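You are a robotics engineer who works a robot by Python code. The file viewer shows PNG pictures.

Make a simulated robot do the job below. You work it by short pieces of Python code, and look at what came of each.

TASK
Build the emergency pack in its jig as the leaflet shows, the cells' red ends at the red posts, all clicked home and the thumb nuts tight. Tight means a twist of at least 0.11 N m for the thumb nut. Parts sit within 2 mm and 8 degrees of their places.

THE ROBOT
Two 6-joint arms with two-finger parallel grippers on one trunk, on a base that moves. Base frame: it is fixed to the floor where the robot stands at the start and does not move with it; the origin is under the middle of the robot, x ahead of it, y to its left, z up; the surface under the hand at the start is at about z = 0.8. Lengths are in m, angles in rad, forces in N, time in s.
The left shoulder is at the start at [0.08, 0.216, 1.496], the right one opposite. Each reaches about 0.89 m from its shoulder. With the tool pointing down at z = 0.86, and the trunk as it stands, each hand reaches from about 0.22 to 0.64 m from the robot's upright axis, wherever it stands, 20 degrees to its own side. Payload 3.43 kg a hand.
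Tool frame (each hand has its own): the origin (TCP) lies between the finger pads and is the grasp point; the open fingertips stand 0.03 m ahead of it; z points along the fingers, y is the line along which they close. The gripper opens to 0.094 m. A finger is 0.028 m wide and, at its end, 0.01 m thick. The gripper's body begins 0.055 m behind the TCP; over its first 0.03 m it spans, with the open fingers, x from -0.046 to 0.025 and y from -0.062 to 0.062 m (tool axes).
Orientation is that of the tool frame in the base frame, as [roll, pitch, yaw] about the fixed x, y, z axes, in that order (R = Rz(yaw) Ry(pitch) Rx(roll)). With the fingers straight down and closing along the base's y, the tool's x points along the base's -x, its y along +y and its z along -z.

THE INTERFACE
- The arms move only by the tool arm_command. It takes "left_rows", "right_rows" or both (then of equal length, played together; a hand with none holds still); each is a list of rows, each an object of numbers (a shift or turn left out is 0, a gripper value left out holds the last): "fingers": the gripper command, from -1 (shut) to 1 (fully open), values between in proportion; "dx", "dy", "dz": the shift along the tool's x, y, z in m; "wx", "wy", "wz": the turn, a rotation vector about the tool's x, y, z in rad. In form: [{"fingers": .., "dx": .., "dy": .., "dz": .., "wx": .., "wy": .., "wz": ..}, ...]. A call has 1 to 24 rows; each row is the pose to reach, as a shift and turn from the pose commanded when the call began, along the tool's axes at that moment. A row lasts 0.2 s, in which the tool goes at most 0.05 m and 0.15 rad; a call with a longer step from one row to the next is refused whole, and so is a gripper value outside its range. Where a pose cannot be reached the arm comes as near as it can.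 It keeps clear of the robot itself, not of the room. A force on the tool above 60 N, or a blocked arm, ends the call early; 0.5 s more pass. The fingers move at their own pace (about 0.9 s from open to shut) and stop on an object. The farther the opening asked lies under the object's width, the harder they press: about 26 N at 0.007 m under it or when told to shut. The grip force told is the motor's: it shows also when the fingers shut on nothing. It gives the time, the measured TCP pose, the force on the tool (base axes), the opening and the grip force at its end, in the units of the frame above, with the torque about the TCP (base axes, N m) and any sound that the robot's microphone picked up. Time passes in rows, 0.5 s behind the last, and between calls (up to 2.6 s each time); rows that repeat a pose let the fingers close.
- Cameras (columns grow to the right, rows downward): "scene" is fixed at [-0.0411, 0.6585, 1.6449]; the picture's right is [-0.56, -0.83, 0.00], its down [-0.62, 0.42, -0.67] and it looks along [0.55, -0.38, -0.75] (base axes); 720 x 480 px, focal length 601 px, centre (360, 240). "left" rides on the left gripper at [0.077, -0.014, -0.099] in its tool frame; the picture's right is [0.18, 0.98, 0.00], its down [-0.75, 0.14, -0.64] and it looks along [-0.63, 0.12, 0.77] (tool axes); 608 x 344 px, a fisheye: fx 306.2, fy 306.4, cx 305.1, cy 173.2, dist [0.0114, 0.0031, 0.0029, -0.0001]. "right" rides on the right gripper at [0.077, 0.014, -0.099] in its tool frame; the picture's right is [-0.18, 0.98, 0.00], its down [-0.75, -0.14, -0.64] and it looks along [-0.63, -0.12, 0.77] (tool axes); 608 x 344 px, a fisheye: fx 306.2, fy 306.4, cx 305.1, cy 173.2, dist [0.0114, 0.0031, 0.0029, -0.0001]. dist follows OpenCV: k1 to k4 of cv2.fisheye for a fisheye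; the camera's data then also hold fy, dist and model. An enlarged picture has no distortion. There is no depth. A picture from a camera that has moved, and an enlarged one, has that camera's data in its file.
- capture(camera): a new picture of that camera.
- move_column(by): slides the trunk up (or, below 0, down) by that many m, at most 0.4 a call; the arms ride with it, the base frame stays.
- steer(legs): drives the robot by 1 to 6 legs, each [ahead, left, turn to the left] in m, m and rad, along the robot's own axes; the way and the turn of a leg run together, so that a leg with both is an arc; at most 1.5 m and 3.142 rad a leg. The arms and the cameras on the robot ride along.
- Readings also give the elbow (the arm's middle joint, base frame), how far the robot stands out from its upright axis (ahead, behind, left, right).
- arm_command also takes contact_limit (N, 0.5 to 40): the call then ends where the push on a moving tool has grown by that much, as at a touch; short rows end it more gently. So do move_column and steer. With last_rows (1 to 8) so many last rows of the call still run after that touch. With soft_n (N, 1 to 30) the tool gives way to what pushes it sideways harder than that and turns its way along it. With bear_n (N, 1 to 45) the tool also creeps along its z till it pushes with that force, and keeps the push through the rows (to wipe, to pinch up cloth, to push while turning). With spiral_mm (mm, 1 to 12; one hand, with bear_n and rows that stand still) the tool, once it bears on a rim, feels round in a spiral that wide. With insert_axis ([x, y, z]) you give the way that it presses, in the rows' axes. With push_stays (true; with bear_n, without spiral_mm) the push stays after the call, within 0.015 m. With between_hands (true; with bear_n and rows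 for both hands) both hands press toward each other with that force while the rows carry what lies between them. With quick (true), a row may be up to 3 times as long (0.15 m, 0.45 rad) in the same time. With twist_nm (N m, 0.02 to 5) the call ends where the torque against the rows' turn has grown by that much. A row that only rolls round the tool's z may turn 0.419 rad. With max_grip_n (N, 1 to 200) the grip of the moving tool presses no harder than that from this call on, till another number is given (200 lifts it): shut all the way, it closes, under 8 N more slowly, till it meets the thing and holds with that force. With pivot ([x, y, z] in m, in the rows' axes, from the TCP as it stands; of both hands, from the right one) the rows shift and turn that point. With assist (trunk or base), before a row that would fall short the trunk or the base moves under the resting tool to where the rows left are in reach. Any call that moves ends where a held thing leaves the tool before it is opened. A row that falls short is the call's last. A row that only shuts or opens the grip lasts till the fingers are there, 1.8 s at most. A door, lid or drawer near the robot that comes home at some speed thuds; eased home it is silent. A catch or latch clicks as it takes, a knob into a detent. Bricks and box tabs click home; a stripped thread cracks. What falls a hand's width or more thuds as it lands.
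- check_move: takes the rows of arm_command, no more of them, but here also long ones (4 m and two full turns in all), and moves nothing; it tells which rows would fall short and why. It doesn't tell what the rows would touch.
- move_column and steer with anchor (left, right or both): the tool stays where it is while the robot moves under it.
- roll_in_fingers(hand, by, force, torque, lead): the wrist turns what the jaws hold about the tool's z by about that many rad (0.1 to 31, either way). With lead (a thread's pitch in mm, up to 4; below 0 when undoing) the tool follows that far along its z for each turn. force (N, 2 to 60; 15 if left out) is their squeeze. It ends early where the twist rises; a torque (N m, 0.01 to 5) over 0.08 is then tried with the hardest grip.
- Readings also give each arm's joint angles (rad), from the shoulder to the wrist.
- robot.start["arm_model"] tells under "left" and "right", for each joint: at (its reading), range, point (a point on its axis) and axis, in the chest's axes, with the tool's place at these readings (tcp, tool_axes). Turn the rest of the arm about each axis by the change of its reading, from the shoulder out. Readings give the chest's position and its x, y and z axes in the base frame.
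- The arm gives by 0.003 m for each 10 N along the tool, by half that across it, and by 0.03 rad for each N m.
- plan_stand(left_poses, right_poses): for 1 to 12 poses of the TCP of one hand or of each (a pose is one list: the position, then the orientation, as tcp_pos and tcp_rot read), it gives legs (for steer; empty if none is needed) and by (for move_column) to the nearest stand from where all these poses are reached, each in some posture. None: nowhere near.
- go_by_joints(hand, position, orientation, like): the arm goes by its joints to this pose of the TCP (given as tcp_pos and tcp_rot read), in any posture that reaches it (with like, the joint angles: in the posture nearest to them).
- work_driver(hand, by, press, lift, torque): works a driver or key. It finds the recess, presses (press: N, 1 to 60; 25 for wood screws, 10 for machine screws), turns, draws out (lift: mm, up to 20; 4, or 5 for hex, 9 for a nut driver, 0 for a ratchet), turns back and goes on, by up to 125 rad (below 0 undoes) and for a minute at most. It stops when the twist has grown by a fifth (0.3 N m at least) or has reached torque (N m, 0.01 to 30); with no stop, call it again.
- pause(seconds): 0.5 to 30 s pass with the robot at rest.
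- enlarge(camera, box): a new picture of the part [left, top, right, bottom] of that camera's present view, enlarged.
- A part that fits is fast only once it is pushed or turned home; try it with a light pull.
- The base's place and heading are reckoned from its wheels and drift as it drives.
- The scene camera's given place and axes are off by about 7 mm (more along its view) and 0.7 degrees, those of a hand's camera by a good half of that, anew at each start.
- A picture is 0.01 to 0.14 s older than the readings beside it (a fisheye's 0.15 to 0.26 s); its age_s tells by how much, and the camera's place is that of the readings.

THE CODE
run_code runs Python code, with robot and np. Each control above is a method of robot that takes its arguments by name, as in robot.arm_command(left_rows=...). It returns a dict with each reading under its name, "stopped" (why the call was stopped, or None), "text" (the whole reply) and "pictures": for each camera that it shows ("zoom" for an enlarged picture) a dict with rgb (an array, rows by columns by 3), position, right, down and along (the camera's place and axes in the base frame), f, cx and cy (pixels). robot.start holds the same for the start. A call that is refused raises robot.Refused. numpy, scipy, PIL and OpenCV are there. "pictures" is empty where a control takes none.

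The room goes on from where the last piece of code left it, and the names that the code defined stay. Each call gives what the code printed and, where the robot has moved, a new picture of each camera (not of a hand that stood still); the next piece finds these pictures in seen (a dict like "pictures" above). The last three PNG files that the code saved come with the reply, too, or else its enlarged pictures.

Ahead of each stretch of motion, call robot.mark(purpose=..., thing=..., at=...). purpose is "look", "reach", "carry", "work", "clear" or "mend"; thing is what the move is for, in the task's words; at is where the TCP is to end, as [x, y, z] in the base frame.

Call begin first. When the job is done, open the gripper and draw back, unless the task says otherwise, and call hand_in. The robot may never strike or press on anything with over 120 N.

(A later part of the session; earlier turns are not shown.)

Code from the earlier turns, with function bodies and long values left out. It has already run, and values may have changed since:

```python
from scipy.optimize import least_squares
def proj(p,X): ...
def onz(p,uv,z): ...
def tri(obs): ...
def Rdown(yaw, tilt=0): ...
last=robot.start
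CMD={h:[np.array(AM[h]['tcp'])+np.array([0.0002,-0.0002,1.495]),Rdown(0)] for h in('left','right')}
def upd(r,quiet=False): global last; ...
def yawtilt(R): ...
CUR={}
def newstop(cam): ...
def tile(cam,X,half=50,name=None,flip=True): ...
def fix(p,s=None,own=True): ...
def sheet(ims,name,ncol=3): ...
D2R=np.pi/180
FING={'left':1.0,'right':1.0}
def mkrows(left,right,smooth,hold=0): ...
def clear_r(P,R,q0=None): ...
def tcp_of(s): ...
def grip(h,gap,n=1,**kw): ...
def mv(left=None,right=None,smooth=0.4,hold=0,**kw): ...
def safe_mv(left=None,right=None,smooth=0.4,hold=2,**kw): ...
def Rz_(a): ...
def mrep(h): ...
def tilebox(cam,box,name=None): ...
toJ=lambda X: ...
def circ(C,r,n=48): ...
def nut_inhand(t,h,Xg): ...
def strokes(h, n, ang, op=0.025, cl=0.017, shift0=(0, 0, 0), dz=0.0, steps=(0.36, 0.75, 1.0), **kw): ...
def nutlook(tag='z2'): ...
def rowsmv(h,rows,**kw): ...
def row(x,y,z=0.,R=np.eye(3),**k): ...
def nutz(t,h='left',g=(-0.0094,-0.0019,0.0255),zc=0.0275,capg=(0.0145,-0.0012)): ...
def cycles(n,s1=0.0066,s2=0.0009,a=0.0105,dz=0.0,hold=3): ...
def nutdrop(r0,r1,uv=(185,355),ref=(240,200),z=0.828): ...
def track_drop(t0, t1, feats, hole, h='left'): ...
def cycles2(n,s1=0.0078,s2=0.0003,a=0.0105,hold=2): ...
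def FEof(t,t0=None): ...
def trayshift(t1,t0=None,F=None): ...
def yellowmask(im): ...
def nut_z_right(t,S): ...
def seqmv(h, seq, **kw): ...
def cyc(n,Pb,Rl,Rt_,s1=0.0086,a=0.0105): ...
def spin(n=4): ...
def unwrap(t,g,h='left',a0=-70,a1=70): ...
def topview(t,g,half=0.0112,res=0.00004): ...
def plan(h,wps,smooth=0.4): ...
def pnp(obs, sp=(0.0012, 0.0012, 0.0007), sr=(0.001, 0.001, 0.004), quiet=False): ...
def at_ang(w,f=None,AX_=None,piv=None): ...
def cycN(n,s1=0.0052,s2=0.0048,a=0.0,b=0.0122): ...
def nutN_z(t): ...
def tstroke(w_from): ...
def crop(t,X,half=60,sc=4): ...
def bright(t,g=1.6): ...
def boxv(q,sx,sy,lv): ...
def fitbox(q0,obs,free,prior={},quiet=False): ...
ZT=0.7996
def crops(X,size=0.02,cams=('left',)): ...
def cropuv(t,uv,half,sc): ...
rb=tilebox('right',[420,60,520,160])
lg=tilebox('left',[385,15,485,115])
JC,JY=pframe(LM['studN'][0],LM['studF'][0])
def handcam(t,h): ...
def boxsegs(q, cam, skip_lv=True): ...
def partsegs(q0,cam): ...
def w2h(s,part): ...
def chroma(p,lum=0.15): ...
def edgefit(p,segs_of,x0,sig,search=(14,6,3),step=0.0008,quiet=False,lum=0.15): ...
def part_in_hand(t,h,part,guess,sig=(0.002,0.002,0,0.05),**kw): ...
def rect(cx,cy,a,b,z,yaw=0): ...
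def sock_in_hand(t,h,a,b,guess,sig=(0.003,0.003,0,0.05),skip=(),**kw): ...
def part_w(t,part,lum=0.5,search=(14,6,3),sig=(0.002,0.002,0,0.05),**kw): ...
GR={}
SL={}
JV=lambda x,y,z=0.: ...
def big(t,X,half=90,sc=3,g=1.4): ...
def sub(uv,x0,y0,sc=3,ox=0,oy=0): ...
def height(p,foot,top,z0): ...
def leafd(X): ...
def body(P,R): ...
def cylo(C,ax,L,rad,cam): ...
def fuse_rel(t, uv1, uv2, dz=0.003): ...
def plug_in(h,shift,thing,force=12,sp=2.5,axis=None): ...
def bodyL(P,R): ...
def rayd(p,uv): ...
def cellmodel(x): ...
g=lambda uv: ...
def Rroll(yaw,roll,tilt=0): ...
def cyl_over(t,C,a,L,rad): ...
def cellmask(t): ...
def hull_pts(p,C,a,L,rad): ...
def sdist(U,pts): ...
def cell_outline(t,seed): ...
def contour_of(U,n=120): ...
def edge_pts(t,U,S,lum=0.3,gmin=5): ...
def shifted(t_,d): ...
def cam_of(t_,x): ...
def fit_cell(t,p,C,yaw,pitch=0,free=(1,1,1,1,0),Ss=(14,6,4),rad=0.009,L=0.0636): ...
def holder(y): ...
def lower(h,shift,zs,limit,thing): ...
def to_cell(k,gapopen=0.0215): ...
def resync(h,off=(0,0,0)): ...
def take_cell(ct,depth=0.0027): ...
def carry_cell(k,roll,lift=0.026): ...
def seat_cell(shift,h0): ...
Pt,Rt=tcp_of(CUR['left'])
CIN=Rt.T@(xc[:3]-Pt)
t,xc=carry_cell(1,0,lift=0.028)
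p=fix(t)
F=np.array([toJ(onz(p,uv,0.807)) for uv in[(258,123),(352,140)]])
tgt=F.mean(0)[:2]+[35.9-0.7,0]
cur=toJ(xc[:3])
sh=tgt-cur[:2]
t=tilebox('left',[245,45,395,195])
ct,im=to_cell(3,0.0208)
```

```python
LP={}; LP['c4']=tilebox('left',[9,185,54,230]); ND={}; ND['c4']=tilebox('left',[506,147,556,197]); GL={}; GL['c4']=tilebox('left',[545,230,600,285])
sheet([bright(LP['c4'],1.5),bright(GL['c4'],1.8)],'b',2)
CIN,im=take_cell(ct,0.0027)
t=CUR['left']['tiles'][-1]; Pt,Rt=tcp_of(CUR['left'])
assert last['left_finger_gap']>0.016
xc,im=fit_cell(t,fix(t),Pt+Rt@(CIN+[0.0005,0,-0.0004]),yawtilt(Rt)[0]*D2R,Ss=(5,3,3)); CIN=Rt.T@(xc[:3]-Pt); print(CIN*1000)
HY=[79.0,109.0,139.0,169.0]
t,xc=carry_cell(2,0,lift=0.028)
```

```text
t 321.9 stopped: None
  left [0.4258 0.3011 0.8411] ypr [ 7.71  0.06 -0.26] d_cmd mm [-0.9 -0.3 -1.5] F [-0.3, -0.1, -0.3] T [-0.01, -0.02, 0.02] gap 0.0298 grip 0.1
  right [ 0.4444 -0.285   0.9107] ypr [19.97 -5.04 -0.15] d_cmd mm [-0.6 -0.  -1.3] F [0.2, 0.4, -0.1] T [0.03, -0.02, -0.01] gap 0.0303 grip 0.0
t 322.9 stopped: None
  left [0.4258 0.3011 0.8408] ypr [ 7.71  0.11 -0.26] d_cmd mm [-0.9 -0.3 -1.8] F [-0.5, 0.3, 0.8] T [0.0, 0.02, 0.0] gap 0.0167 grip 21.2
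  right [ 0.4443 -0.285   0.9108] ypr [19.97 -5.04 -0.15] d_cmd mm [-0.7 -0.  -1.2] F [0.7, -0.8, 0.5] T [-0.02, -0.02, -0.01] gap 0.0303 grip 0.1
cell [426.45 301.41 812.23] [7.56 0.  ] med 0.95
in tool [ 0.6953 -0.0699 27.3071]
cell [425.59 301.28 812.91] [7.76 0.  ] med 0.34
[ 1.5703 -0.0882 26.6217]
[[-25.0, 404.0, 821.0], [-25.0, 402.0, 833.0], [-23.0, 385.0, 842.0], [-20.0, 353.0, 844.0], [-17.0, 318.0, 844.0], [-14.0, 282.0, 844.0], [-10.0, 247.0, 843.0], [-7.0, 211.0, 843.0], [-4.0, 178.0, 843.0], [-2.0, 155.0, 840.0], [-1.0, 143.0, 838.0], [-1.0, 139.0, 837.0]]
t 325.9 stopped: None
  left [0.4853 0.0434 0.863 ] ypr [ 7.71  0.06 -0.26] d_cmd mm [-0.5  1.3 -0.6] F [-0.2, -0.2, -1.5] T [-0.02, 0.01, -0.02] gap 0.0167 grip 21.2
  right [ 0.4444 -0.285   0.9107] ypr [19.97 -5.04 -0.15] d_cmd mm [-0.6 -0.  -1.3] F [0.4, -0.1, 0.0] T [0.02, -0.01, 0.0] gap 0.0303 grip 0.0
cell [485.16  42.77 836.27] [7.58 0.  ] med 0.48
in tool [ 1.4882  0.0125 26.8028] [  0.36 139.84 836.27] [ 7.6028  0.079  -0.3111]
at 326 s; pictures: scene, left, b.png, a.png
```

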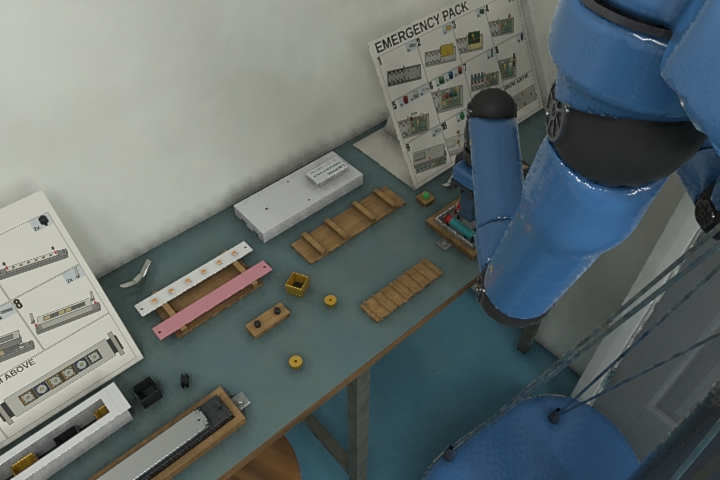

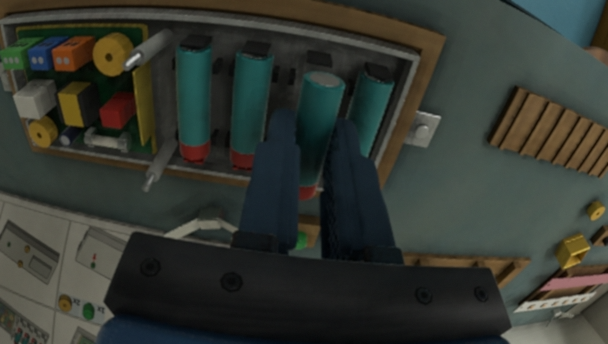

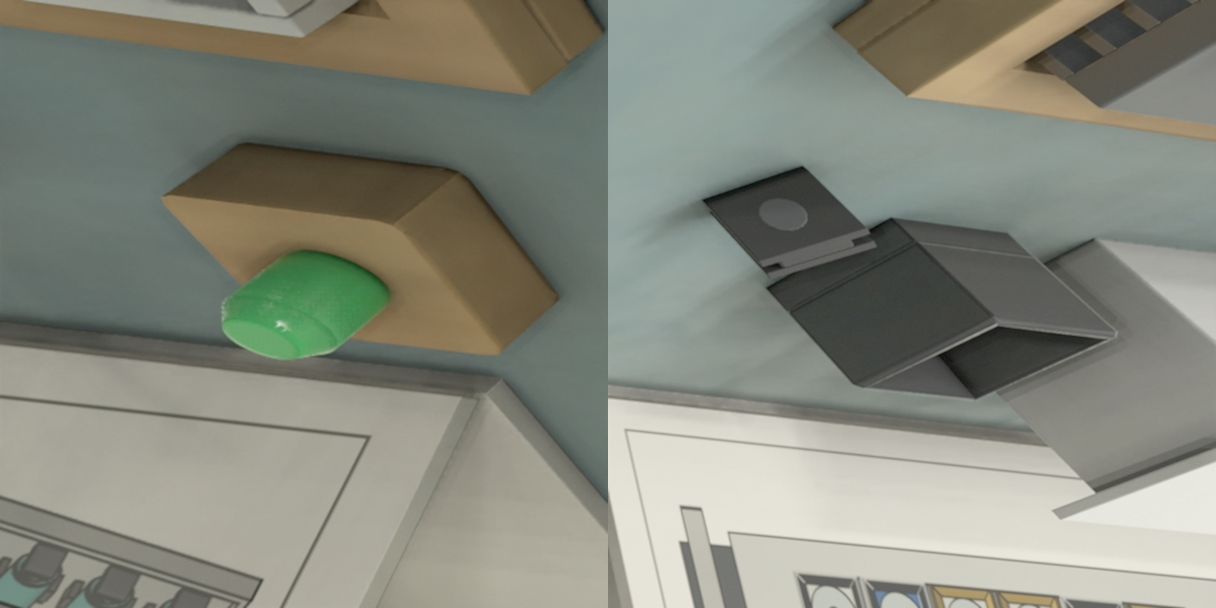

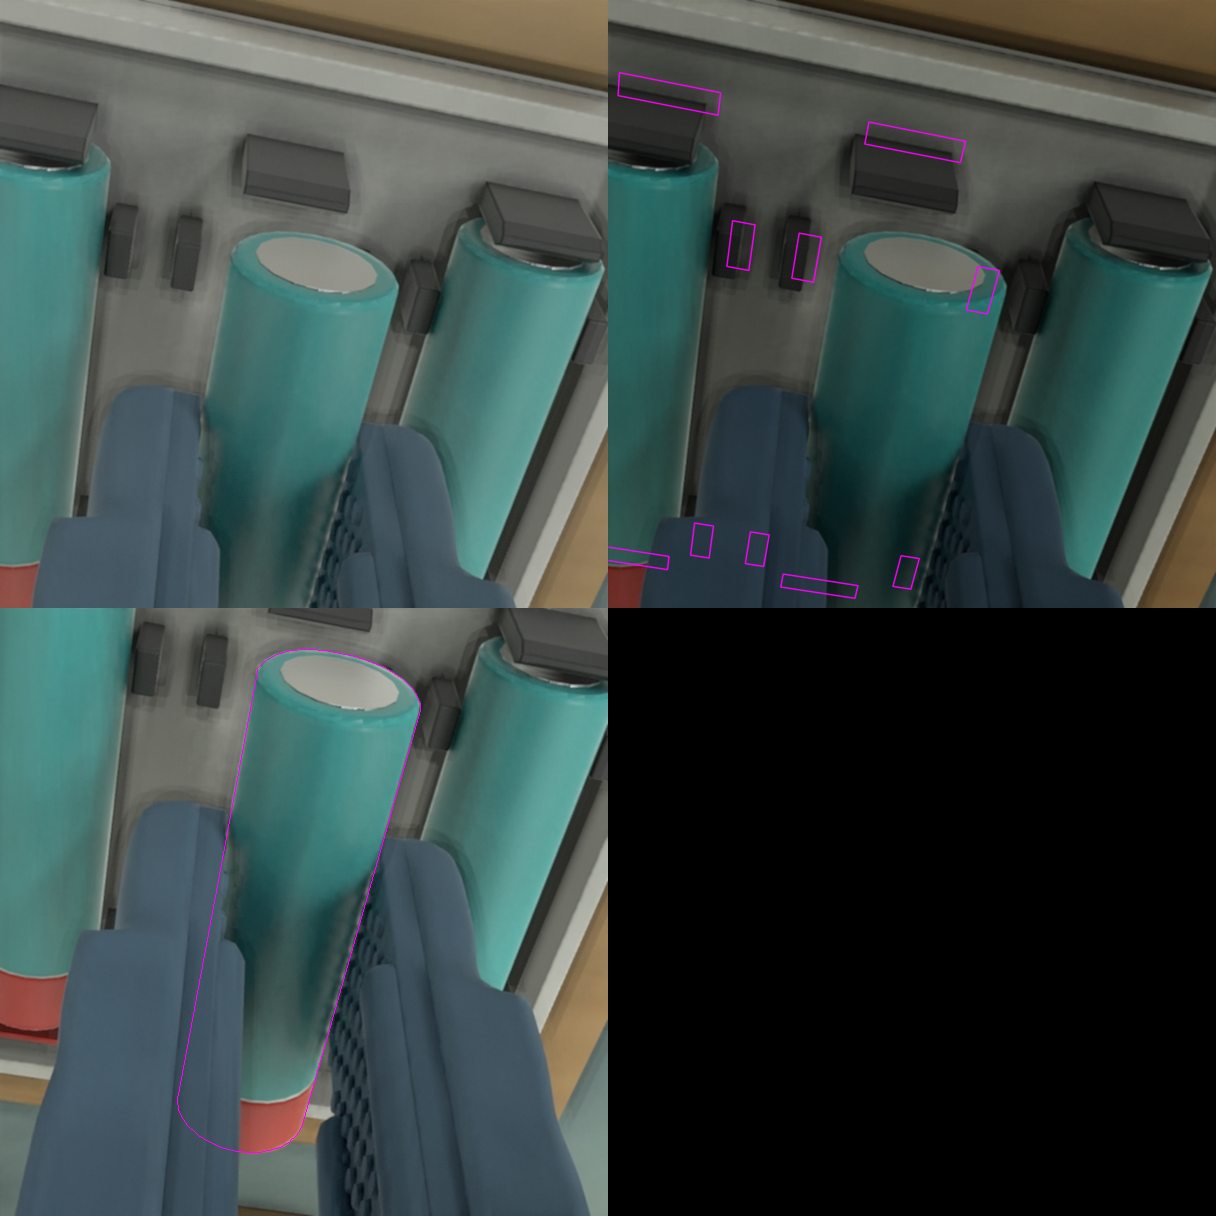

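```python
p=fix(t); F=np.array([toJ(onz(p,uv,0.807)) for uv in[(246,135),(343,152)]]); print(F,[toJ(onz(p,uv,0.8172)) for uv in[(185,269),(119,256)]])
tgt=F.mean(0)[:2]+[35.9-0.7,0]; cur=toJ(xc[:3]); sh=tgt-cur[:2]; print(tgt,cur,sh)
assert np.abs(sh).max()<3
r=seat_cell(JV(*sh),20)
t=tilebox('left',[245,45,395,195]); sheet([bright(t,1.4)],'a',2)
```

```text
[[-34.04 131.58 807.  ]
 [-34.28 143.64 807.  ]] [array([-20.28, 126.68, 817.2 ]), array([-20.4 , 118.58, 817.2 ])]
[  1.04 137.61] [  0.36 139.84 836.27] [ 0.68 -2.23]
t 327.4 stopped: stopped in row 4 (left hand): the force on the tool changed by as much as was asked; the commanded pose now lies on the row's line, as far along as the tool got
  left [0.4859 0.0405 0.8563] ypr [ 7.71  0.11 -0.26] d_cmd mm [0. 0. 0.] F [-0.6, -0.4, -0.2] T [0.0, -0.02, 0.0] gap 0.0167 grip 20.9
  right [ 0.4443 -0.285   0.9108] ypr [19.97 -5.04 -0.15] d_cmd mm [-0.7 -0.  -1.2] F [0.3, 0.2, 0.4] T [-0.04, -0.03, -0.02] gap 0.0303 grip 0.1
at 327 s; pictures: scene, left, a.png
```

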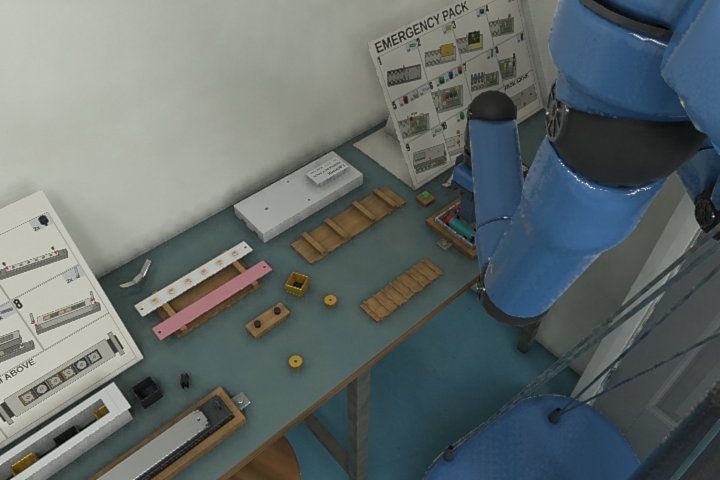

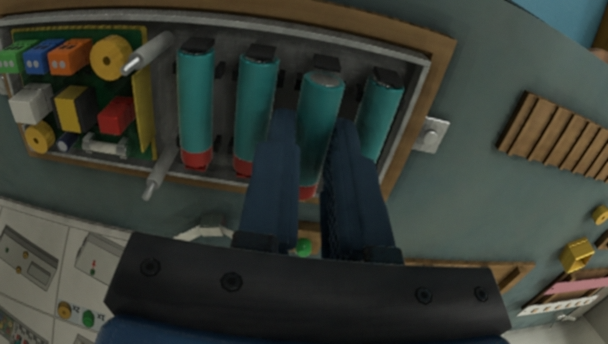

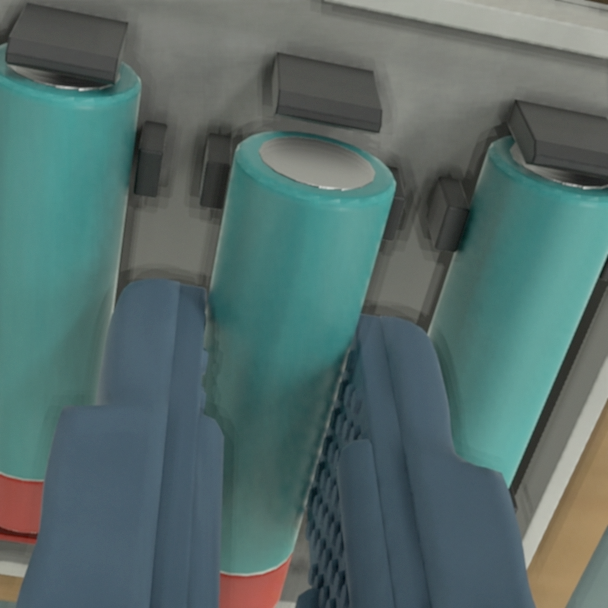

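```python
p=fix(t); Pt,Rt=tcp_of(CUR['left']); F=np.array([toJ(onz(p,uv,0.807)) for uv in[(277,53),(372,71)]]); print(F)
print('post top',[toJ(onz(p,uv,0.8205)) for uv in[(277,116),(379,132)]])
t2=tilebox('left',[240,65,390,215])
xc,im=fit_cell(t2,fix(t2),Pt+Rt@CIN,JY,Ss=(6,3,3),free=(1,1,1,1,1)); print('in tool',Rt.T@(xc[:3]-Pt)*1000,toJ(xc[:3]))
xc,im2=fit_cell(t2,fix(t2),Pt+Rt@CIN,JY,Ss=(6,3,3)); print('in tool',Rt.T@(xc[:3]-Pt)*1000,toJ(xc[:3]))
print(F.mean(0)[:2]+[35.2,0]); sheet([im,im2],'a',2)
```

```text
[[-34.76 132.88 807.  ]
 [-34.84 144.75 807.  ]]
post top [array([-32.12, 133.22, 820.5 ]), array([-32.51, 145.09, 820.5 ])]
cell [485.55  40.78 829.58] [ 7.92 -0.56] med 0.44
in tool [ 1.579  -0.0686 26.5234] [  0.49 137.82 829.58]
cell [485.65  40.84 829.39] [7.86 0.  ] med 0.5
in tool [ 1.4709 -0.0311 26.7214] [  0.6  137.86 829.39]
[  0.4   138.815]
at 327 s; pictures: a.png
```

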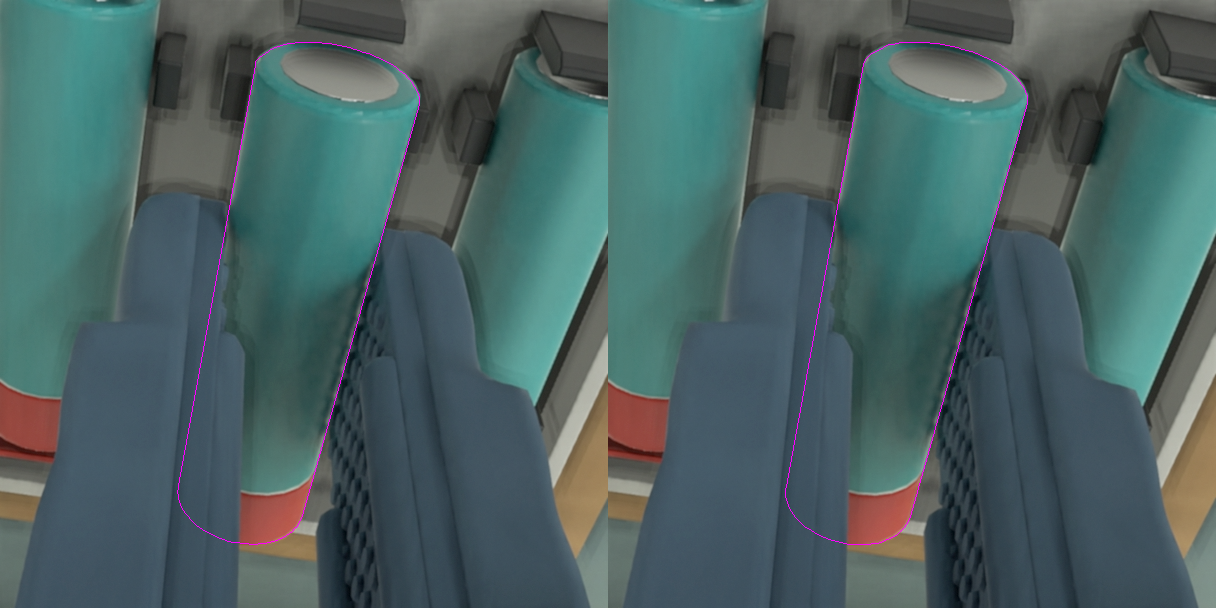

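```python
P,R=CMD['left']; sh=JV(-0.8,0.7)
r=rowsmv('left',[row(*(sh+[0,0,-z/1000]),R=R.T) for z in(-0.3,1,3,6)],contact_limit=4); CMD['left'][1]=R
if not r['stopped']:
    r=rowsmv('left',[row(0,0,-z/1000,R=R.T) for z in(3,6,8.5,10.5,12,13.5,15)],contact_limit=17); CMD['left'][1]=R
newstop('left'); t=tilebox('left',[245,45,395,195]); sheet([bright(t,1.4)],'a',2)
```

```text
t 328.6 stopped: None
  left [0.4862 0.042  0.8511] ypr [ 7.71  0.11 -0.26] d_cmd mm [1.2 0.9 0.8] F [0.0, 0.8, -0.9] T [-0.01, 0.0, -0.01] gap 0.0167 grip 21.3
  right [ 0.4443 -0.285   0.9108] ypr [19.97 -5.04 -0.15] d_cmd mm [-0.7 -0.  -1.2] F [0.9, -0.4, -0.3] T [-0.04, -0.01, -0.02] gap 0.0303 grip 0.1
t 330.8 stopped: stopped in row 7 (left hand): the force on the tool changed by as much as was asked; the commanded pose now lies on the row's line, as far along as the tool got
  left [0.4859 0.0404 0.8432] ypr [ 7.71  0.11 -0.21] d_cmd mm [0. 0. 0.] F [-1.2, 2.2, 1.5] T [0.01, 0.01, -0.01] gap 0.0167 grip 20.9
  right [ 0.4439 -0.2848  0.9111] ypr [19.97 -5.04 -0.26] d_cmd mm [-1.1  0.2 -0.9] F [0.5, 0.3, 0.7] T [-0.03, -0.01, -0.02] gap 0.0303 grip 0.1
   | heard: snap
at 331 s; pictures: scene, left, a.png
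```

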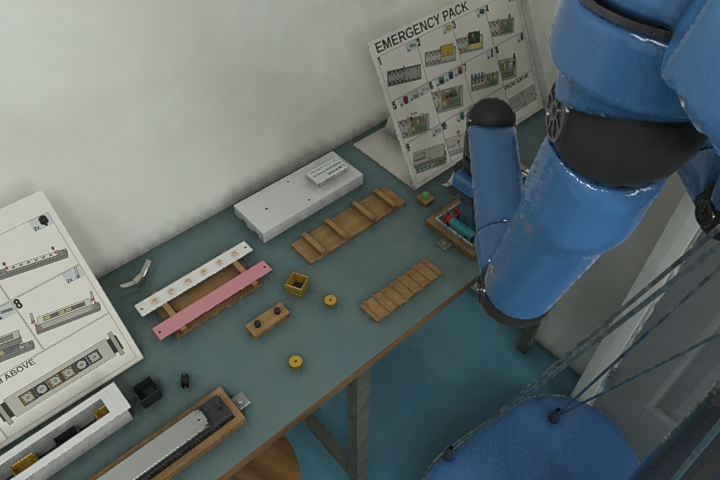

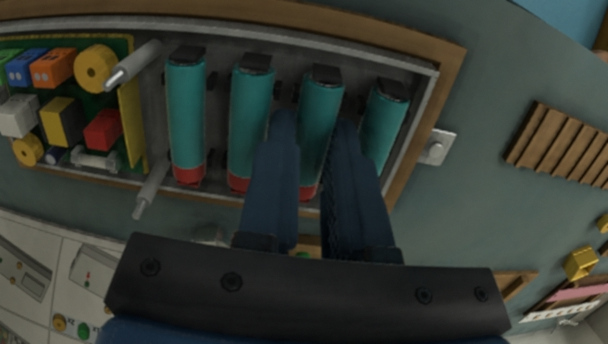

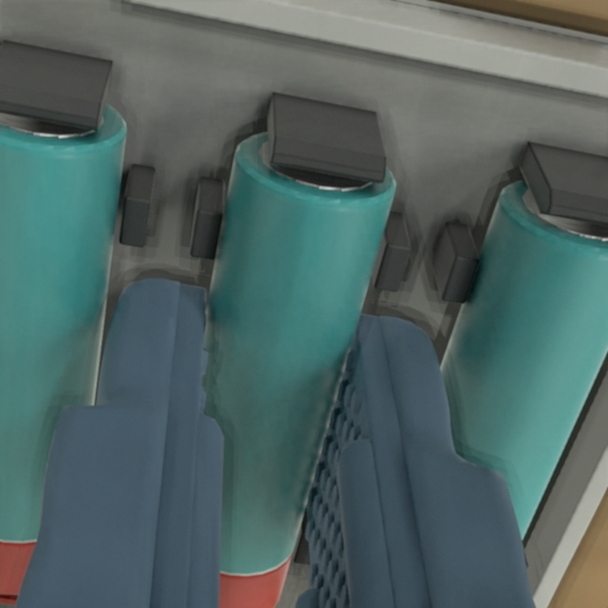

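```python
sheet([bright(GR['w2'],2.4),bright(GR['w3'],2.4),bright(rb,2.2),bright(lg,2.2)],'a',2)
print(rb['stop'],lg['stop'],GR['w2']['stop'],GR['w3']['stop'])
sheet([bright(SL['p1a'],1.4),bright(SL['p1b'],1.4),bright(SL['g'],1.4),bright(SL['w2_f'],1.4)],'b',2)
```

```text
61 60 68 74
at 331 s; pictures: a.png, b.png
```

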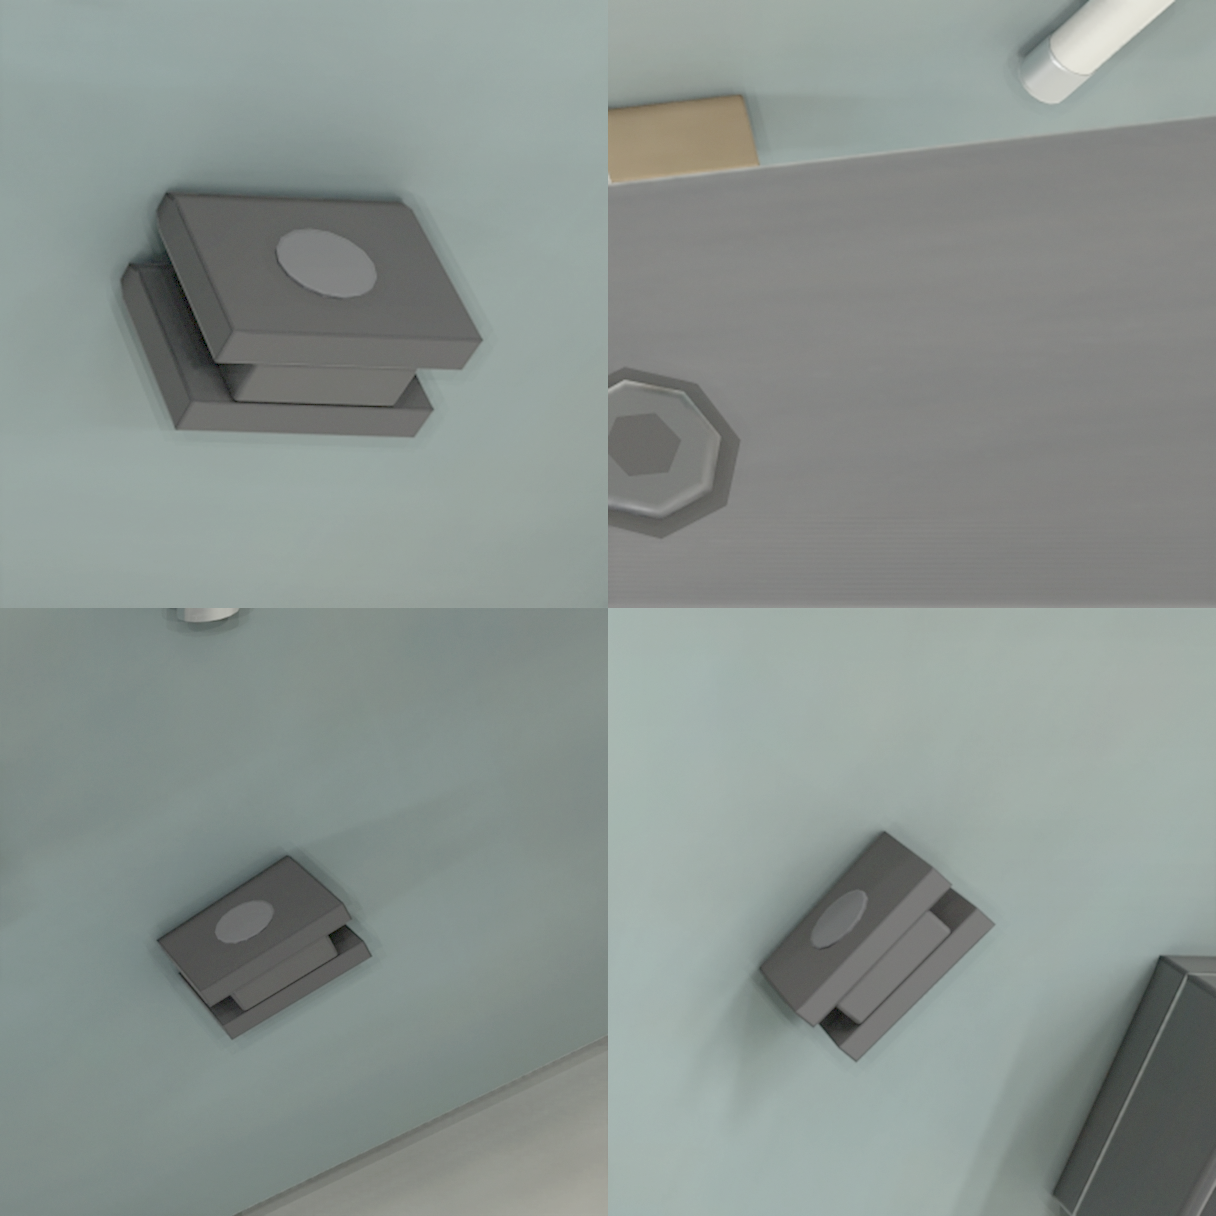

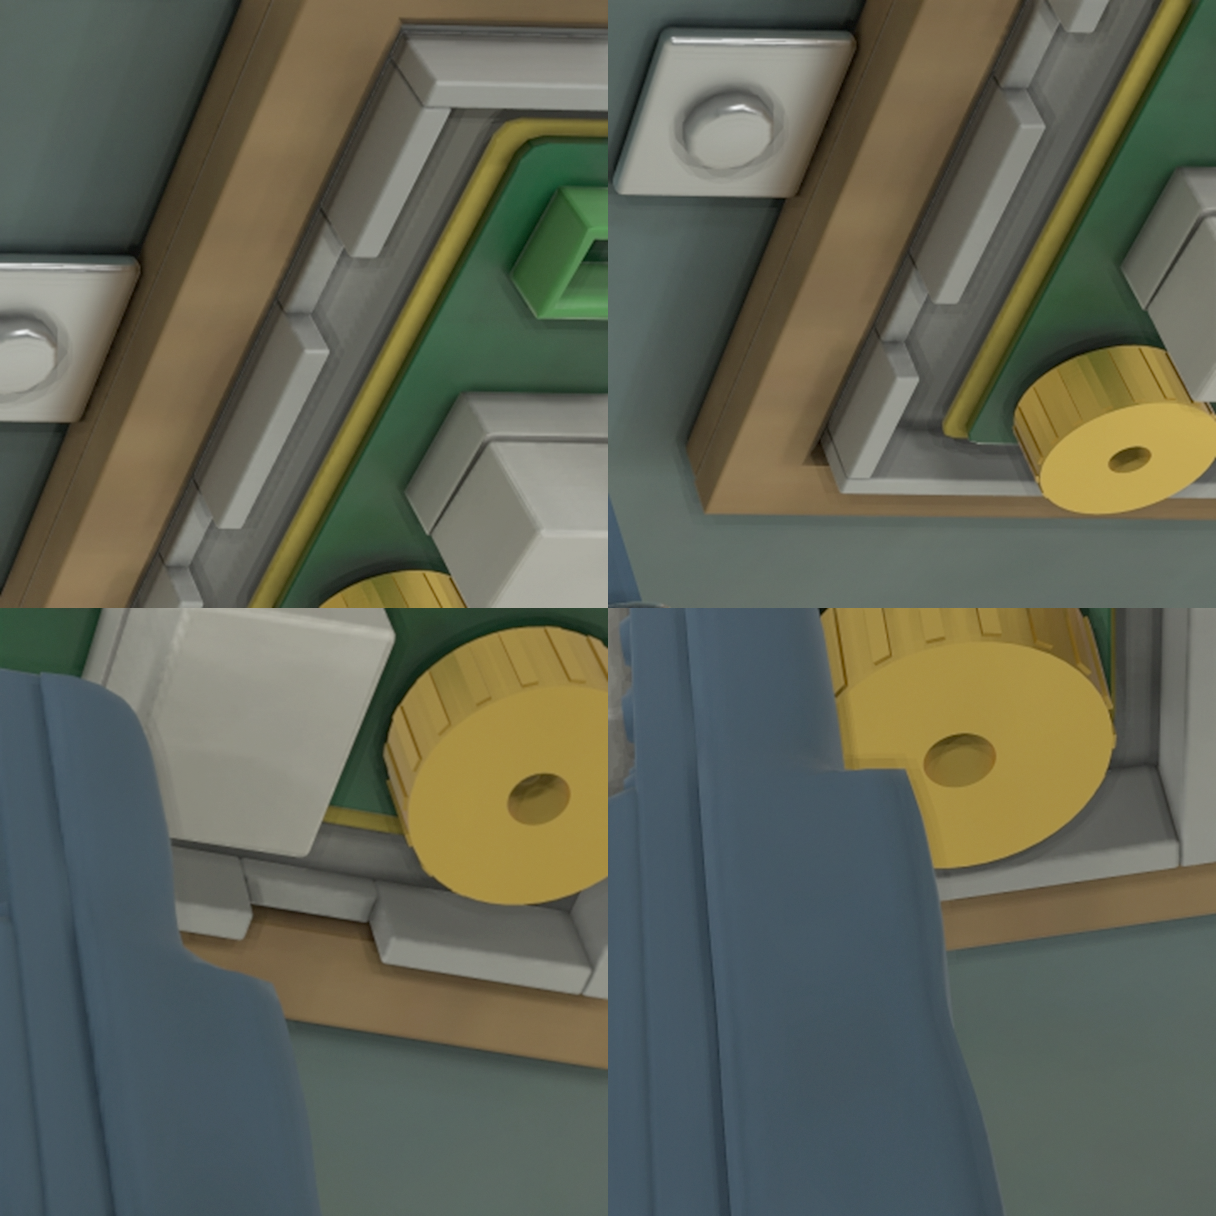

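```python
# grommet frame: u along width, v along the through axis, z up. verts: (su, v code, top?) v code: +2 front face, +1 front inner, -1 back inner, -2 back face
def gv(q,su,vc,top,core=False):
    v={2:q['D']/2,1:q['D']/2-q['T'],-1:-q['D']/2+q['T'],-2:-q['D']/2}[vc]
    return np.array([q['x'],q['y'],0])+Rz_(q['yaw'])@np.array([su*(q['w'] if core else q['W'])/2,v,ZT+((q['hc'] if core else q['H']) if top else 0)])
p2,pr,pl=fix(GR['w2']),fix(rb),fix(lg)
obR=[(p2,(-1,2,0),(168,193)),(p2,(1,2,0),(405,202)),(p2,(-1,2,1),(234,331)),(p2,(1,2,1),(483,340)),(p2,(1,1,1),(463,369)),(p2,(-1,1,1),(217,362)),(p2,(-1,-1,1),(191,401)),(p2,(1,-1,1),(433,409)),(p2,(1,-2,1),(414,437)),(p2,(-1,-2,1),(176,429)),(p2,(-1,-1,0),(132,263)),(p2,(-1,-2,0),(121,282)),(p2,(-1,-1,1,True),(235,401)),(p2,(1,-1,1,True),(395,405)),
     (pr,(-1,2,0),(157,332)),(pr,(1,2,0),(289,247)),(pr,(1,2,1),(346,297)),(pr,(-1,2,1),(203,385)),(pr,(1,-2,1),(372,347)),(pr,(-1,-2,1),(232,431)),(pr,(-1,-1,1,True),(246,402)),(pr,(1,-1,1,True),(338,347))]
keys=['x','y','yaw','W','D','T','H','w','hc']
def fitg(q0,obs,free):
    mk=lambda x:{**q0,**dict(zip(free,x))}
    s=least_squares(lambda x:np.concatenate([(proj(p,gv(mk(x),*l))-uv)/p['f']*1500 for p,l,uv in obs]),[q0[k] for k in free],x_scale=1e-3,loss='soft_l1'); q=mk(s.x)
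    print({k:round(float(v*(1/D2R if k=='yaw' else 1000)),2) for k,v in q.items()},'rms',np.sqrt(np.mean(s.fun**2)).round(2)); return q
q0=dict(x=0.612,y=-0.305,yaw=0.4,W=0.017,D=0.009,T=0.0025,H=0.015,w=0.011,hc=0.015)
GRR=fitg(q0,obR[:14],keys); GRR2=fitg(q0,obR[14:],['x','y','yaw','W','D','H','w','hc']); GRR3=fitg(q0,obR,keys)
obL=[(pl,(-1,2,0),(152,361)),(pl,(1,2,0),(277,223)),(pl,(1,2,1),(327,261)),(pl,(-1,2,1),(189,402)),(pl,(1,1,1),(343,276)),(pl,(-1,1,1),(206,418)),(pl,(1,-2,1),(387,316)),(pl,(-1,-2,1),(248,453)),(pl,(1,-1,1),(371,301)),(pl,(-1,-1,1),(232,439))]
GRL=fitg({**GRR,'x':0.475,'y':0.626,'yaw':2.7},obL,['x','y','yaw','W','D','T','H'])
pg=fix(SL['g']); pa=fix(SL['p1a']); pb=fix(SL['p1b'])
for name,obs in(('far slot -x top outer',[(pg,(243,331)),(pb,(325,302))]),('far slot +x top outer',[(pg,(382,355)),(pb,(288,379))]),('far slot +x top inner',[(pg,(391,326)),(pb,(311,378))]),('far slot +x bottom outer',[(pg,(369,315)),(pb,(269,342))]),('corner',[(pg,(585,387)),(pb,(236,476))])):
    X,e=tri(obs); print(name,toJ(X),e)
for z in(0.8155,0.8165): print(z,[toJ(onz(pa,uv,z))[:2].tolist() for uv in[(352,256),(379,256),(305,351),(330,350),(217,527),(241,528),(430,87)]],[toJ(onz(pb,uv,z))[:2].tolist() for uv in[(288,379),(311,378),(237,492)]])
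print(height(pg,(369,315),(382,355),0.809), toJ(onz(pg,(377,272),0.807)),toJ(onz(pg,(243,250),0.807)))
```

```text
{'x': 614.41, 'y': -307.34, 'yaw': 11.6, 'W': 17.99, 'D': 9.75, 'T': 2.82, 'H': 14.47, 'w': 11.89, 'hc': 14.32} rms 1.25
{'x': 614.5, 'y': -306.86, 'yaw': 11.19, 'W': 17.89, 'D': 9.28, 'T': 2.5, 'H': 14.52, 'w': 11.68, 'hc': 13.98} rms 0.35
{'x': 614.5, 'y': -307.32, 'yaw': 11.33, 'W': 18.02, 'D': 9.72, 'T': 2.8, 'H': 14.37, 'w': 11.75, 'hc': 14.07} rms 1.71
{'x': 476.95, 'y': 626.96, 'yaw': 154.42, 'W': 17.77, 'D': 9.68, 'T': 2.68, 'H': 13.77, 'w': 11.89, 'hc': 14.32} rms 0.79
far slot -x top outer [ 13.7  -59.77 816.18] [array([-7.3, -7.6]), array([-3.6,  7.2])]
far slot +x top outer [ 26.56 -59.83 816.44] [array([-6.4, -6.7]), array([-2.8,  6.2])]
far slot +x top inner [ 26.46 -56.92 816.17] [array([-5.6, -5.9]), array([-2.5,  5.4])]
far slot +x bottom outer [ 26.71 -60.14 810.07] [array([-5.7, -6. ]), array([-2.6,  5.6])]
corner [ 45.64 -59.97 815.89] [array([-8. , -8.5]), array([-3. ,  7.5])]
0.8155 [[-27.08, -59.05], [-27.15, -56.21], [-13.99, -59.1], [-14.2, -56.42], [13.19, -59.31], [13.3, -56.42], [-48.05, -59.52]] [[26.47, -59.22], [26.24, -56.47], [47.76, -58.67]]
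0.8165 [[-27.86, -59.72], [-27.93, -56.9], [-14.85, -59.77], [-15.05, -57.11], [12.19, -59.98], [12.29, -57.11], [-48.72, -60.19]] [[25.39, -59.89], [25.16, -57.16], [46.57, -59.34]]
(array([ 0.5388, -0.1531,  0.809 ]), np.float64(0.8151), np.float64(0.8443717008120736)) [ 27.81 -57.95 807.  ] [ 15.09 -57.97 807.  ]
at 331 s; pictures: none, as the robot has not moved
```

```python
GH=ZT+0.0143; GOFF=np.array([0.005,0,0.0255])
Rgr=Rdown(11.4*D2R-np.pi/2,10*D2R); Gr=np.array([0.6145,-0.3072,GH]); Pgr=Gr-Rgr@GOFF; Phr=Pgr-Rgr@[0,0,0.016]
Rgl=Rdown(-115.6*D2R,10*D2R); Gl=np.array([0.477,0.627,GH]); Pgl=Gl-Rgl@GOFF; Phl=Pgl-Rgl@[0,0,0.016]+[0,0,0.0015]
print(clear_r(Pgr,Rgr),[round(leafd(b),3) for b in body(Pgr,Rgr)])
P,R=CMD['left']; P2,R2=CMD['right']
wl=[dict(P=P+[0,0,0.028],R=R,v=0.1),dict(P=np.array([0.48,0.25,0.878]),R=Rdown(-38*D2R,3*D2R),v=0.24,w=0.7,gap=0.032),dict(P=Phl+[0,-0.03,0.012],R=Rgl,v=0.24,w=0.7),dict(P=Phl,R=Rgl,v=0.1)]
wr=[dict(P=np.array([0.53,-0.27,0.895]),R=Rdown(-30*D2R,8*D2R),v=0.15,w=0.55,gap=0.032),dict(P=Phr+[-0.012,0.010,0.014],R=Rgr,v=0.15,w=0.55),dict(P=Phr,R=Rgr,v=0.06)]
seqs,a=mkrows(wl,wr,0.4,0); print(len(seqs['left']),robot.check_move(**a)['text'])
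for p_,R_,f in seqs['right'][::2]:
    c=clear_r(p_,R_); print(np.round(p_,3),{k:float(v) for k,v in c.items() if k!='q'},round(min(leafd(b) for b in body(p_,R_)),3))
for yy in(-0.30,-0.305): print(clear_r(np.array([0.44,yy,0.905]),Rdown(7.5*D2R,5*D2R)))
```

```text
{'ikerr': np.float64(0.0), 'q': array([ 0.26,  0.34,  0.  ,  1.35, -0.16, -1.61,  1.1 ]), 'fore': np.float64(0.108), 'elbow': np.float64(0.108), 'wrist_wall': np.float64(0.1), 'body_wall': np.float64(0.025), 'body_frame': np.float64(0.268)} [np.float64(0.046), np.float64(0.16), np.float64(0.044), np.float64(0.158), np.float64(0.093), np.float64(0.127), np.float64(0.042), np.float64(0.042)]
21 every row is in reach
[ 0.448 -0.285  0.911] {'ikerr': 0.0, 'fore': 0.074, 'elbow': 0.179, 'wrist_wall': 0.105, 'body_wall': 0.037, 'body_frame': 0.06} 0.226
[ 0.466 -0.281  0.908] {'ikerr': 0.0, 'fore': 0.081, 'elbow': 0.172, 'wrist_wall': 0.11, 'body_wall': 0.043, 'body_frame': 0.083} 0.205
[ 0.486 -0.278  0.904] {'ikerr': 0.0, 'fore': 0.089, 'elbow': 0.162, 'wrist_wall': 0.116, 'body_wall': 0.038, 'body_frame': 0.103} 0.181
[ 0.507 -0.274  0.9  ] {'ikerr': 0.0, 'fore': 0.096, 'elbow': 0.153, 'wrist_wall': 0.122, 'body_wall': 0.035, 'body_frame': 0.132} 0.158
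[ 0.528 -0.271  0.895] {'ikerr': 0.0, 'fore': 0.102, 'elbow': 0.143, 'wrist_wall': 0.128, 'body_wall': 0.036, 'body_frame': 0.168} 0.136
[ 0.546 -0.276  0.889] {'ikerr': 0.0, 'fore': 0.106, 'elbow': 0.133, 'wrist_wall': 0.127, 'body_wall': 0.033, 'body_frame': 0.201} 0.117
[ 0.564 -0.282  0.883] {'ikerr': 0.0, 'fore': 0.108, 'elbow': 0.124, 'wrist_wall': 0.124, 'body_wall': 0.032, 'body_frame': 0.215} 0.1
[ 0.583 -0.288  0.877] {'ikerr': 0.0, 'fore': 0.11, 'elbow': 0.117, 'wrist_wall': 0.12, 'body_wall': 0.034, 'body_frame': 0.232} 0.083
[ 0.6   -0.295  0.869] {'ikerr': 0.0, 'fore': 0.11, 'elbow': 0.112, 'wrist_wall': 0.114, 'body_wall': 0.037, 'body_frame': 0.253} 0.068
[ 0.612 -0.304  0.857] {'ikerr': 0.0, 'fore': 0.109, 'elbow': 0.109, 'wrist_wall': 0.104, 'body_wall': 0.029, 'body_frame': 0.266} 0.052
[ 0.614 -0.305  0.856] {'ikerr': 0.0, 'fore': 0.109, 'elbow': 0.109, 'wrist_wall': 0.102, 'body_wall': 0.027, 'body_frame': 0.267} 0.05
{'ikerr': np.float64(0.0), 'q': array([ 0.51, -0.07,  0.  ,  2.09,  0.06, -1.94, -0.62]), 'fore': np.float64(0.065), 'elbow': np.float64(0.183), 'wrist_wall': np.float64(0.093), 'body_wall': np.float64(0.027), 'body_frame': np.float64(0.055)}
{'ikerr': np.float64(0.0), 'q': array([ 0.52, -0.06,  0.  ,  2.08,  0.06, -1.94, -0.63]), 'fore': np.float64(0.063), 'elbow': np.float64(0.18), 'wrist_wall': np.float64(0.088), 'body_wall': np.float64(0.022), 'body_frame': np.float64(0.054)}
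at 331 s; pictures: scene
```

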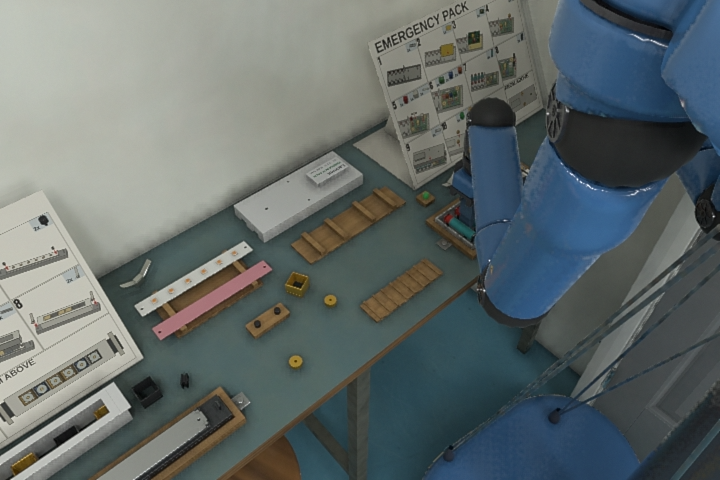

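```python
robot.mark(purpose='clear',thing='cell',at=[float(P[0]),float(P[1]),0.871])
r=grip('left',0.0203,max_grip_n=200)
robot.mark(purpose='reach',thing='grommets',at=[float(v) for v in Pgr])
r=safe_mv(left=wl,right=wr)
def gsegs(q0,cam):
    d=Rz_(q0['yaw']).T@(cam-np.array([q0['x'],q0['y'],0])); s=2 if d[1]>0 else -2; h=s//2
    E=[((-1,s,1),(1,s,1)),((-1,-s,1),(1,-s,1)),((-1,s,0),(1,s,0)),((-1,s,0),(-1,s,1)),((1,s,0),(1,s,1)),((-1,s,1),(-1,h,1)),((1,s,1),(1,h,1)),((-1,-s,1),(-1,-h,1)),((1,-s,1),(1,-h,1))]
    def segs(x):
        q={**q0,'x':x[0],'y':x[1],'yaw':x[3]}; dz=np.array([0,0,x[2]-GH])
        return [(gv(q,*a)+dz,gv(q,*b)+dz) for a,b in E]
    return segs
GM={**GRR3,'H':0.0143}
def grom_fit(t,X,yaw,search=(24,12,6,3),sig=(0.003,0.003,0,0.06)):
    p=fix(t); q={**GM,'x':X[0],'y':X[1],'yaw':yaw}
    x,fr,im=edgefit(p,gsegs(q,p['position']),[*X,yaw],sig,search=search,lum=0.6); return x,bright({'rgb':im},1.3)
tR=tile('right',Gr-[0,0,0.006],half=42); tL=tile('left',Gl-[0,0,0.006],half=42)
xR,imR=grom_fit(tR,Gr,11.4*D2R); xL,imL=grom_fit(tL,Gl,154.4*D2R)
for h,x in(('right',xR),('left',xL)):
    Pt,Rt=tcp_of(CUR[h]); print(h,'in tool',Rt.T@(x[:3]-Pt)*1000,'yaw rel',x[3]/D2R-yawtilt(Rt)[0],Pt)
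sheet([imR,imL],'a',2)
```

```text
t 331.4 stopped: None
  left [0.4868 0.0426 0.8435] ypr [ 7.71  0.06 -0.21] d_cmd mm [0.9 2.2 0.3] F [0.8, -0.3, 0.1] T [-0.02, -0.01, 0.04] gap 0.0208 grip 0.1
  right [ 0.4446 -0.2849  0.9109] ypr [19.97 -5.04 -0.15] d_cmd mm [-0.4  0.1 -1.1] F [-0.7, -0.4, -0.3] T [0.02, -0.01, -0.01] gap 0.0303 grip 0.0
t 336.1 stopped: None
  left [0.4762 0.6284 0.8522] ypr [-115.37  -10.14    0.09] d_cmd mm [-1.8 -0.7 -4.9] F [0.1, 0.7, 0.5] T [-0.02, -0.01, 0.0] gap 0.0315 grip 0.0
  right [ 0.6145 -0.3054  0.8536] ypr [-78.64 -10.08   0.15] d_cmd mm [ 0.5 -0.4 -2. ] F [-0.3, 0.7, -0.7] T [0.0, 0.01, 0.0] gap 0.0323 grip 0.0
fit [ 613.51 -306.08  813.9 ] [11.35] inliers 0.88
fit [475.54 626.56 813.9 ] [154.58] inliers 0.88
right in tool [ 5.5615 -1.1493 39.498 ] yaw rel 90.095995361709 [ 0.6143 -0.3045  0.8538]
left in tool [ 4.6992  1.0901 38.4368] yaw rel 269.91394831072967 [0.4754 0.629  0.8526]
at 336 s; pictures: scene, right, left, a.png
```

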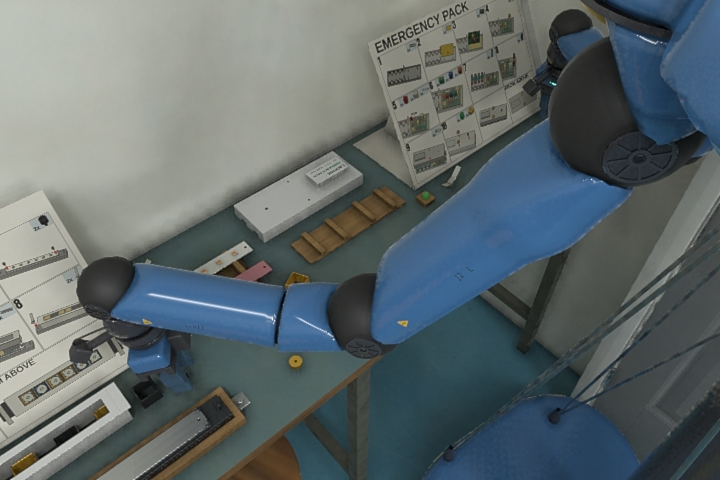

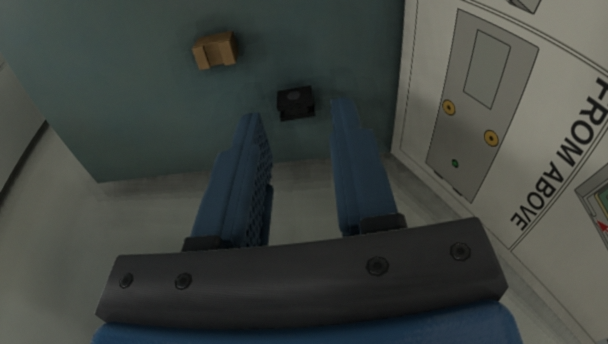

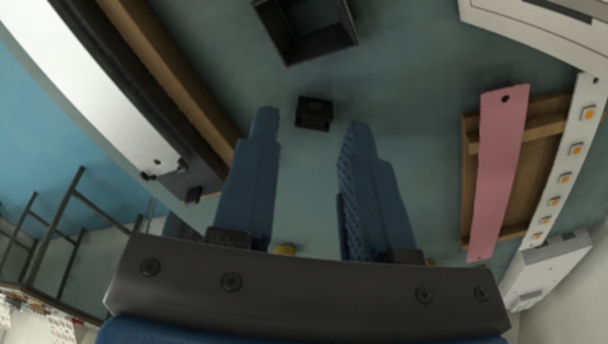

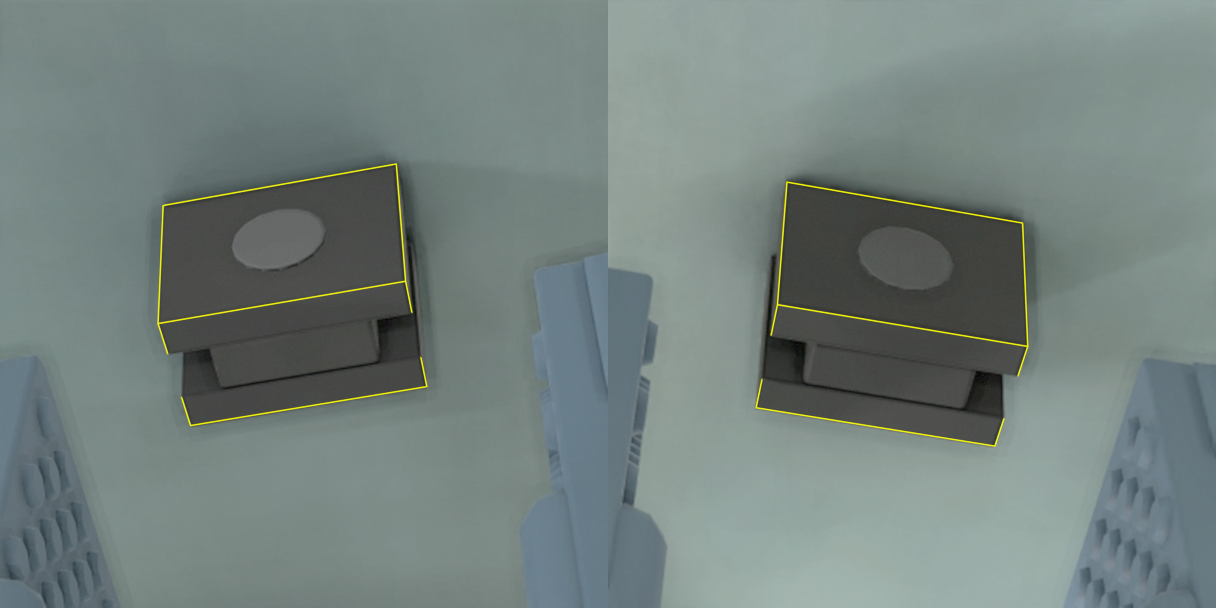

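```python
LFT=tilebox('right',[410,0,608,220]); 
w={}
for h,x in(('right',xR),('left',xL)):
    Pt,Rt=tcp_of(CUR[h]); P,R=CMD[h]; w[h]=[dict(P=P+R@(Rt.T@(x[:3]-Pt)-GOFF),R=R,v=0.05)]
r=mv(hold=1,**w)
r=robot.arm_command(left_rows=[dict(fingers=-1.0)],right_rows=[dict(fingers=-1.0)],max_grip_n=22); FING['left']=FING['right']=-1.0; upd(r)
GIN={}; ims=[]
for h,yaw in(('right',11.4),('left',154.4)):
    newstop(h); Pt,Rt=tcp_of(CUR[h]); X=Pt+Rt@GOFF; t=tile(h,X-[0,0,0.006],half=45)
    x,im=grom_fit(t,X,yaw*D2R,search=(16,8,3)); GIN[h]=Rt.T@(x[:3]-Pt); print(h,GIN[h]*1000,x[3]/D2R-yawtilt(Rt)[0]); ims.append(im)
sheet(ims+[bright(LFT,1.3)],'a',2)
```

```text
t 337.2 stopped: None
  left [0.4771 0.6273 0.8398] ypr [-115.37  -10.14    0.09] d_cmd mm [-0.8  1.  -4.6] F [0.0, 0.5, -0.6] T [-0.01, 0.01, -0.01] gap 0.0315 grip 0.0
  right [ 0.6138 -0.3072  0.8403] ypr [-78.64 -10.08   0.15] d_cmd mm [ 0.5 -0.2 -1.5] F [0.6, 0.0, -0.1] T [-0.01, 0.0, 0.01] gap 0.0323 grip 0.0
t 338.4 stopped: None
  left [0.4776 0.6272 0.8396] ypr [-115.37  -10.14    0.09] d_cmd mm [-0.3  0.9 -4.8] F [0.4, 0.6, 0.7] T [0.03, 0.01, -0.03] gap 0.0171 grip 21.5
  right [ 0.6143 -0.3071  0.84  ] ypr [-78.7  -10.08   0.03] d_cmd mm [ 1.  -0.1 -1.8] F [-0.1, 0.3, 0.2] T [-0.01, 0.01, -0.01] gap 0.0172 grip 21.7
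fit [ 615.75 -305.86  813.37] [10.32] inliers 0.75
right [ 4.3761 -0.1806 25.6111] 89.08829793926097
fit [476.52 627.23 814.8 ] [154.35] inliers 0.68
left [ 4.3489 -0.0885 25.6183] 269.6893058573889
at 338 s; pictures: scene, right, left, a.png
```

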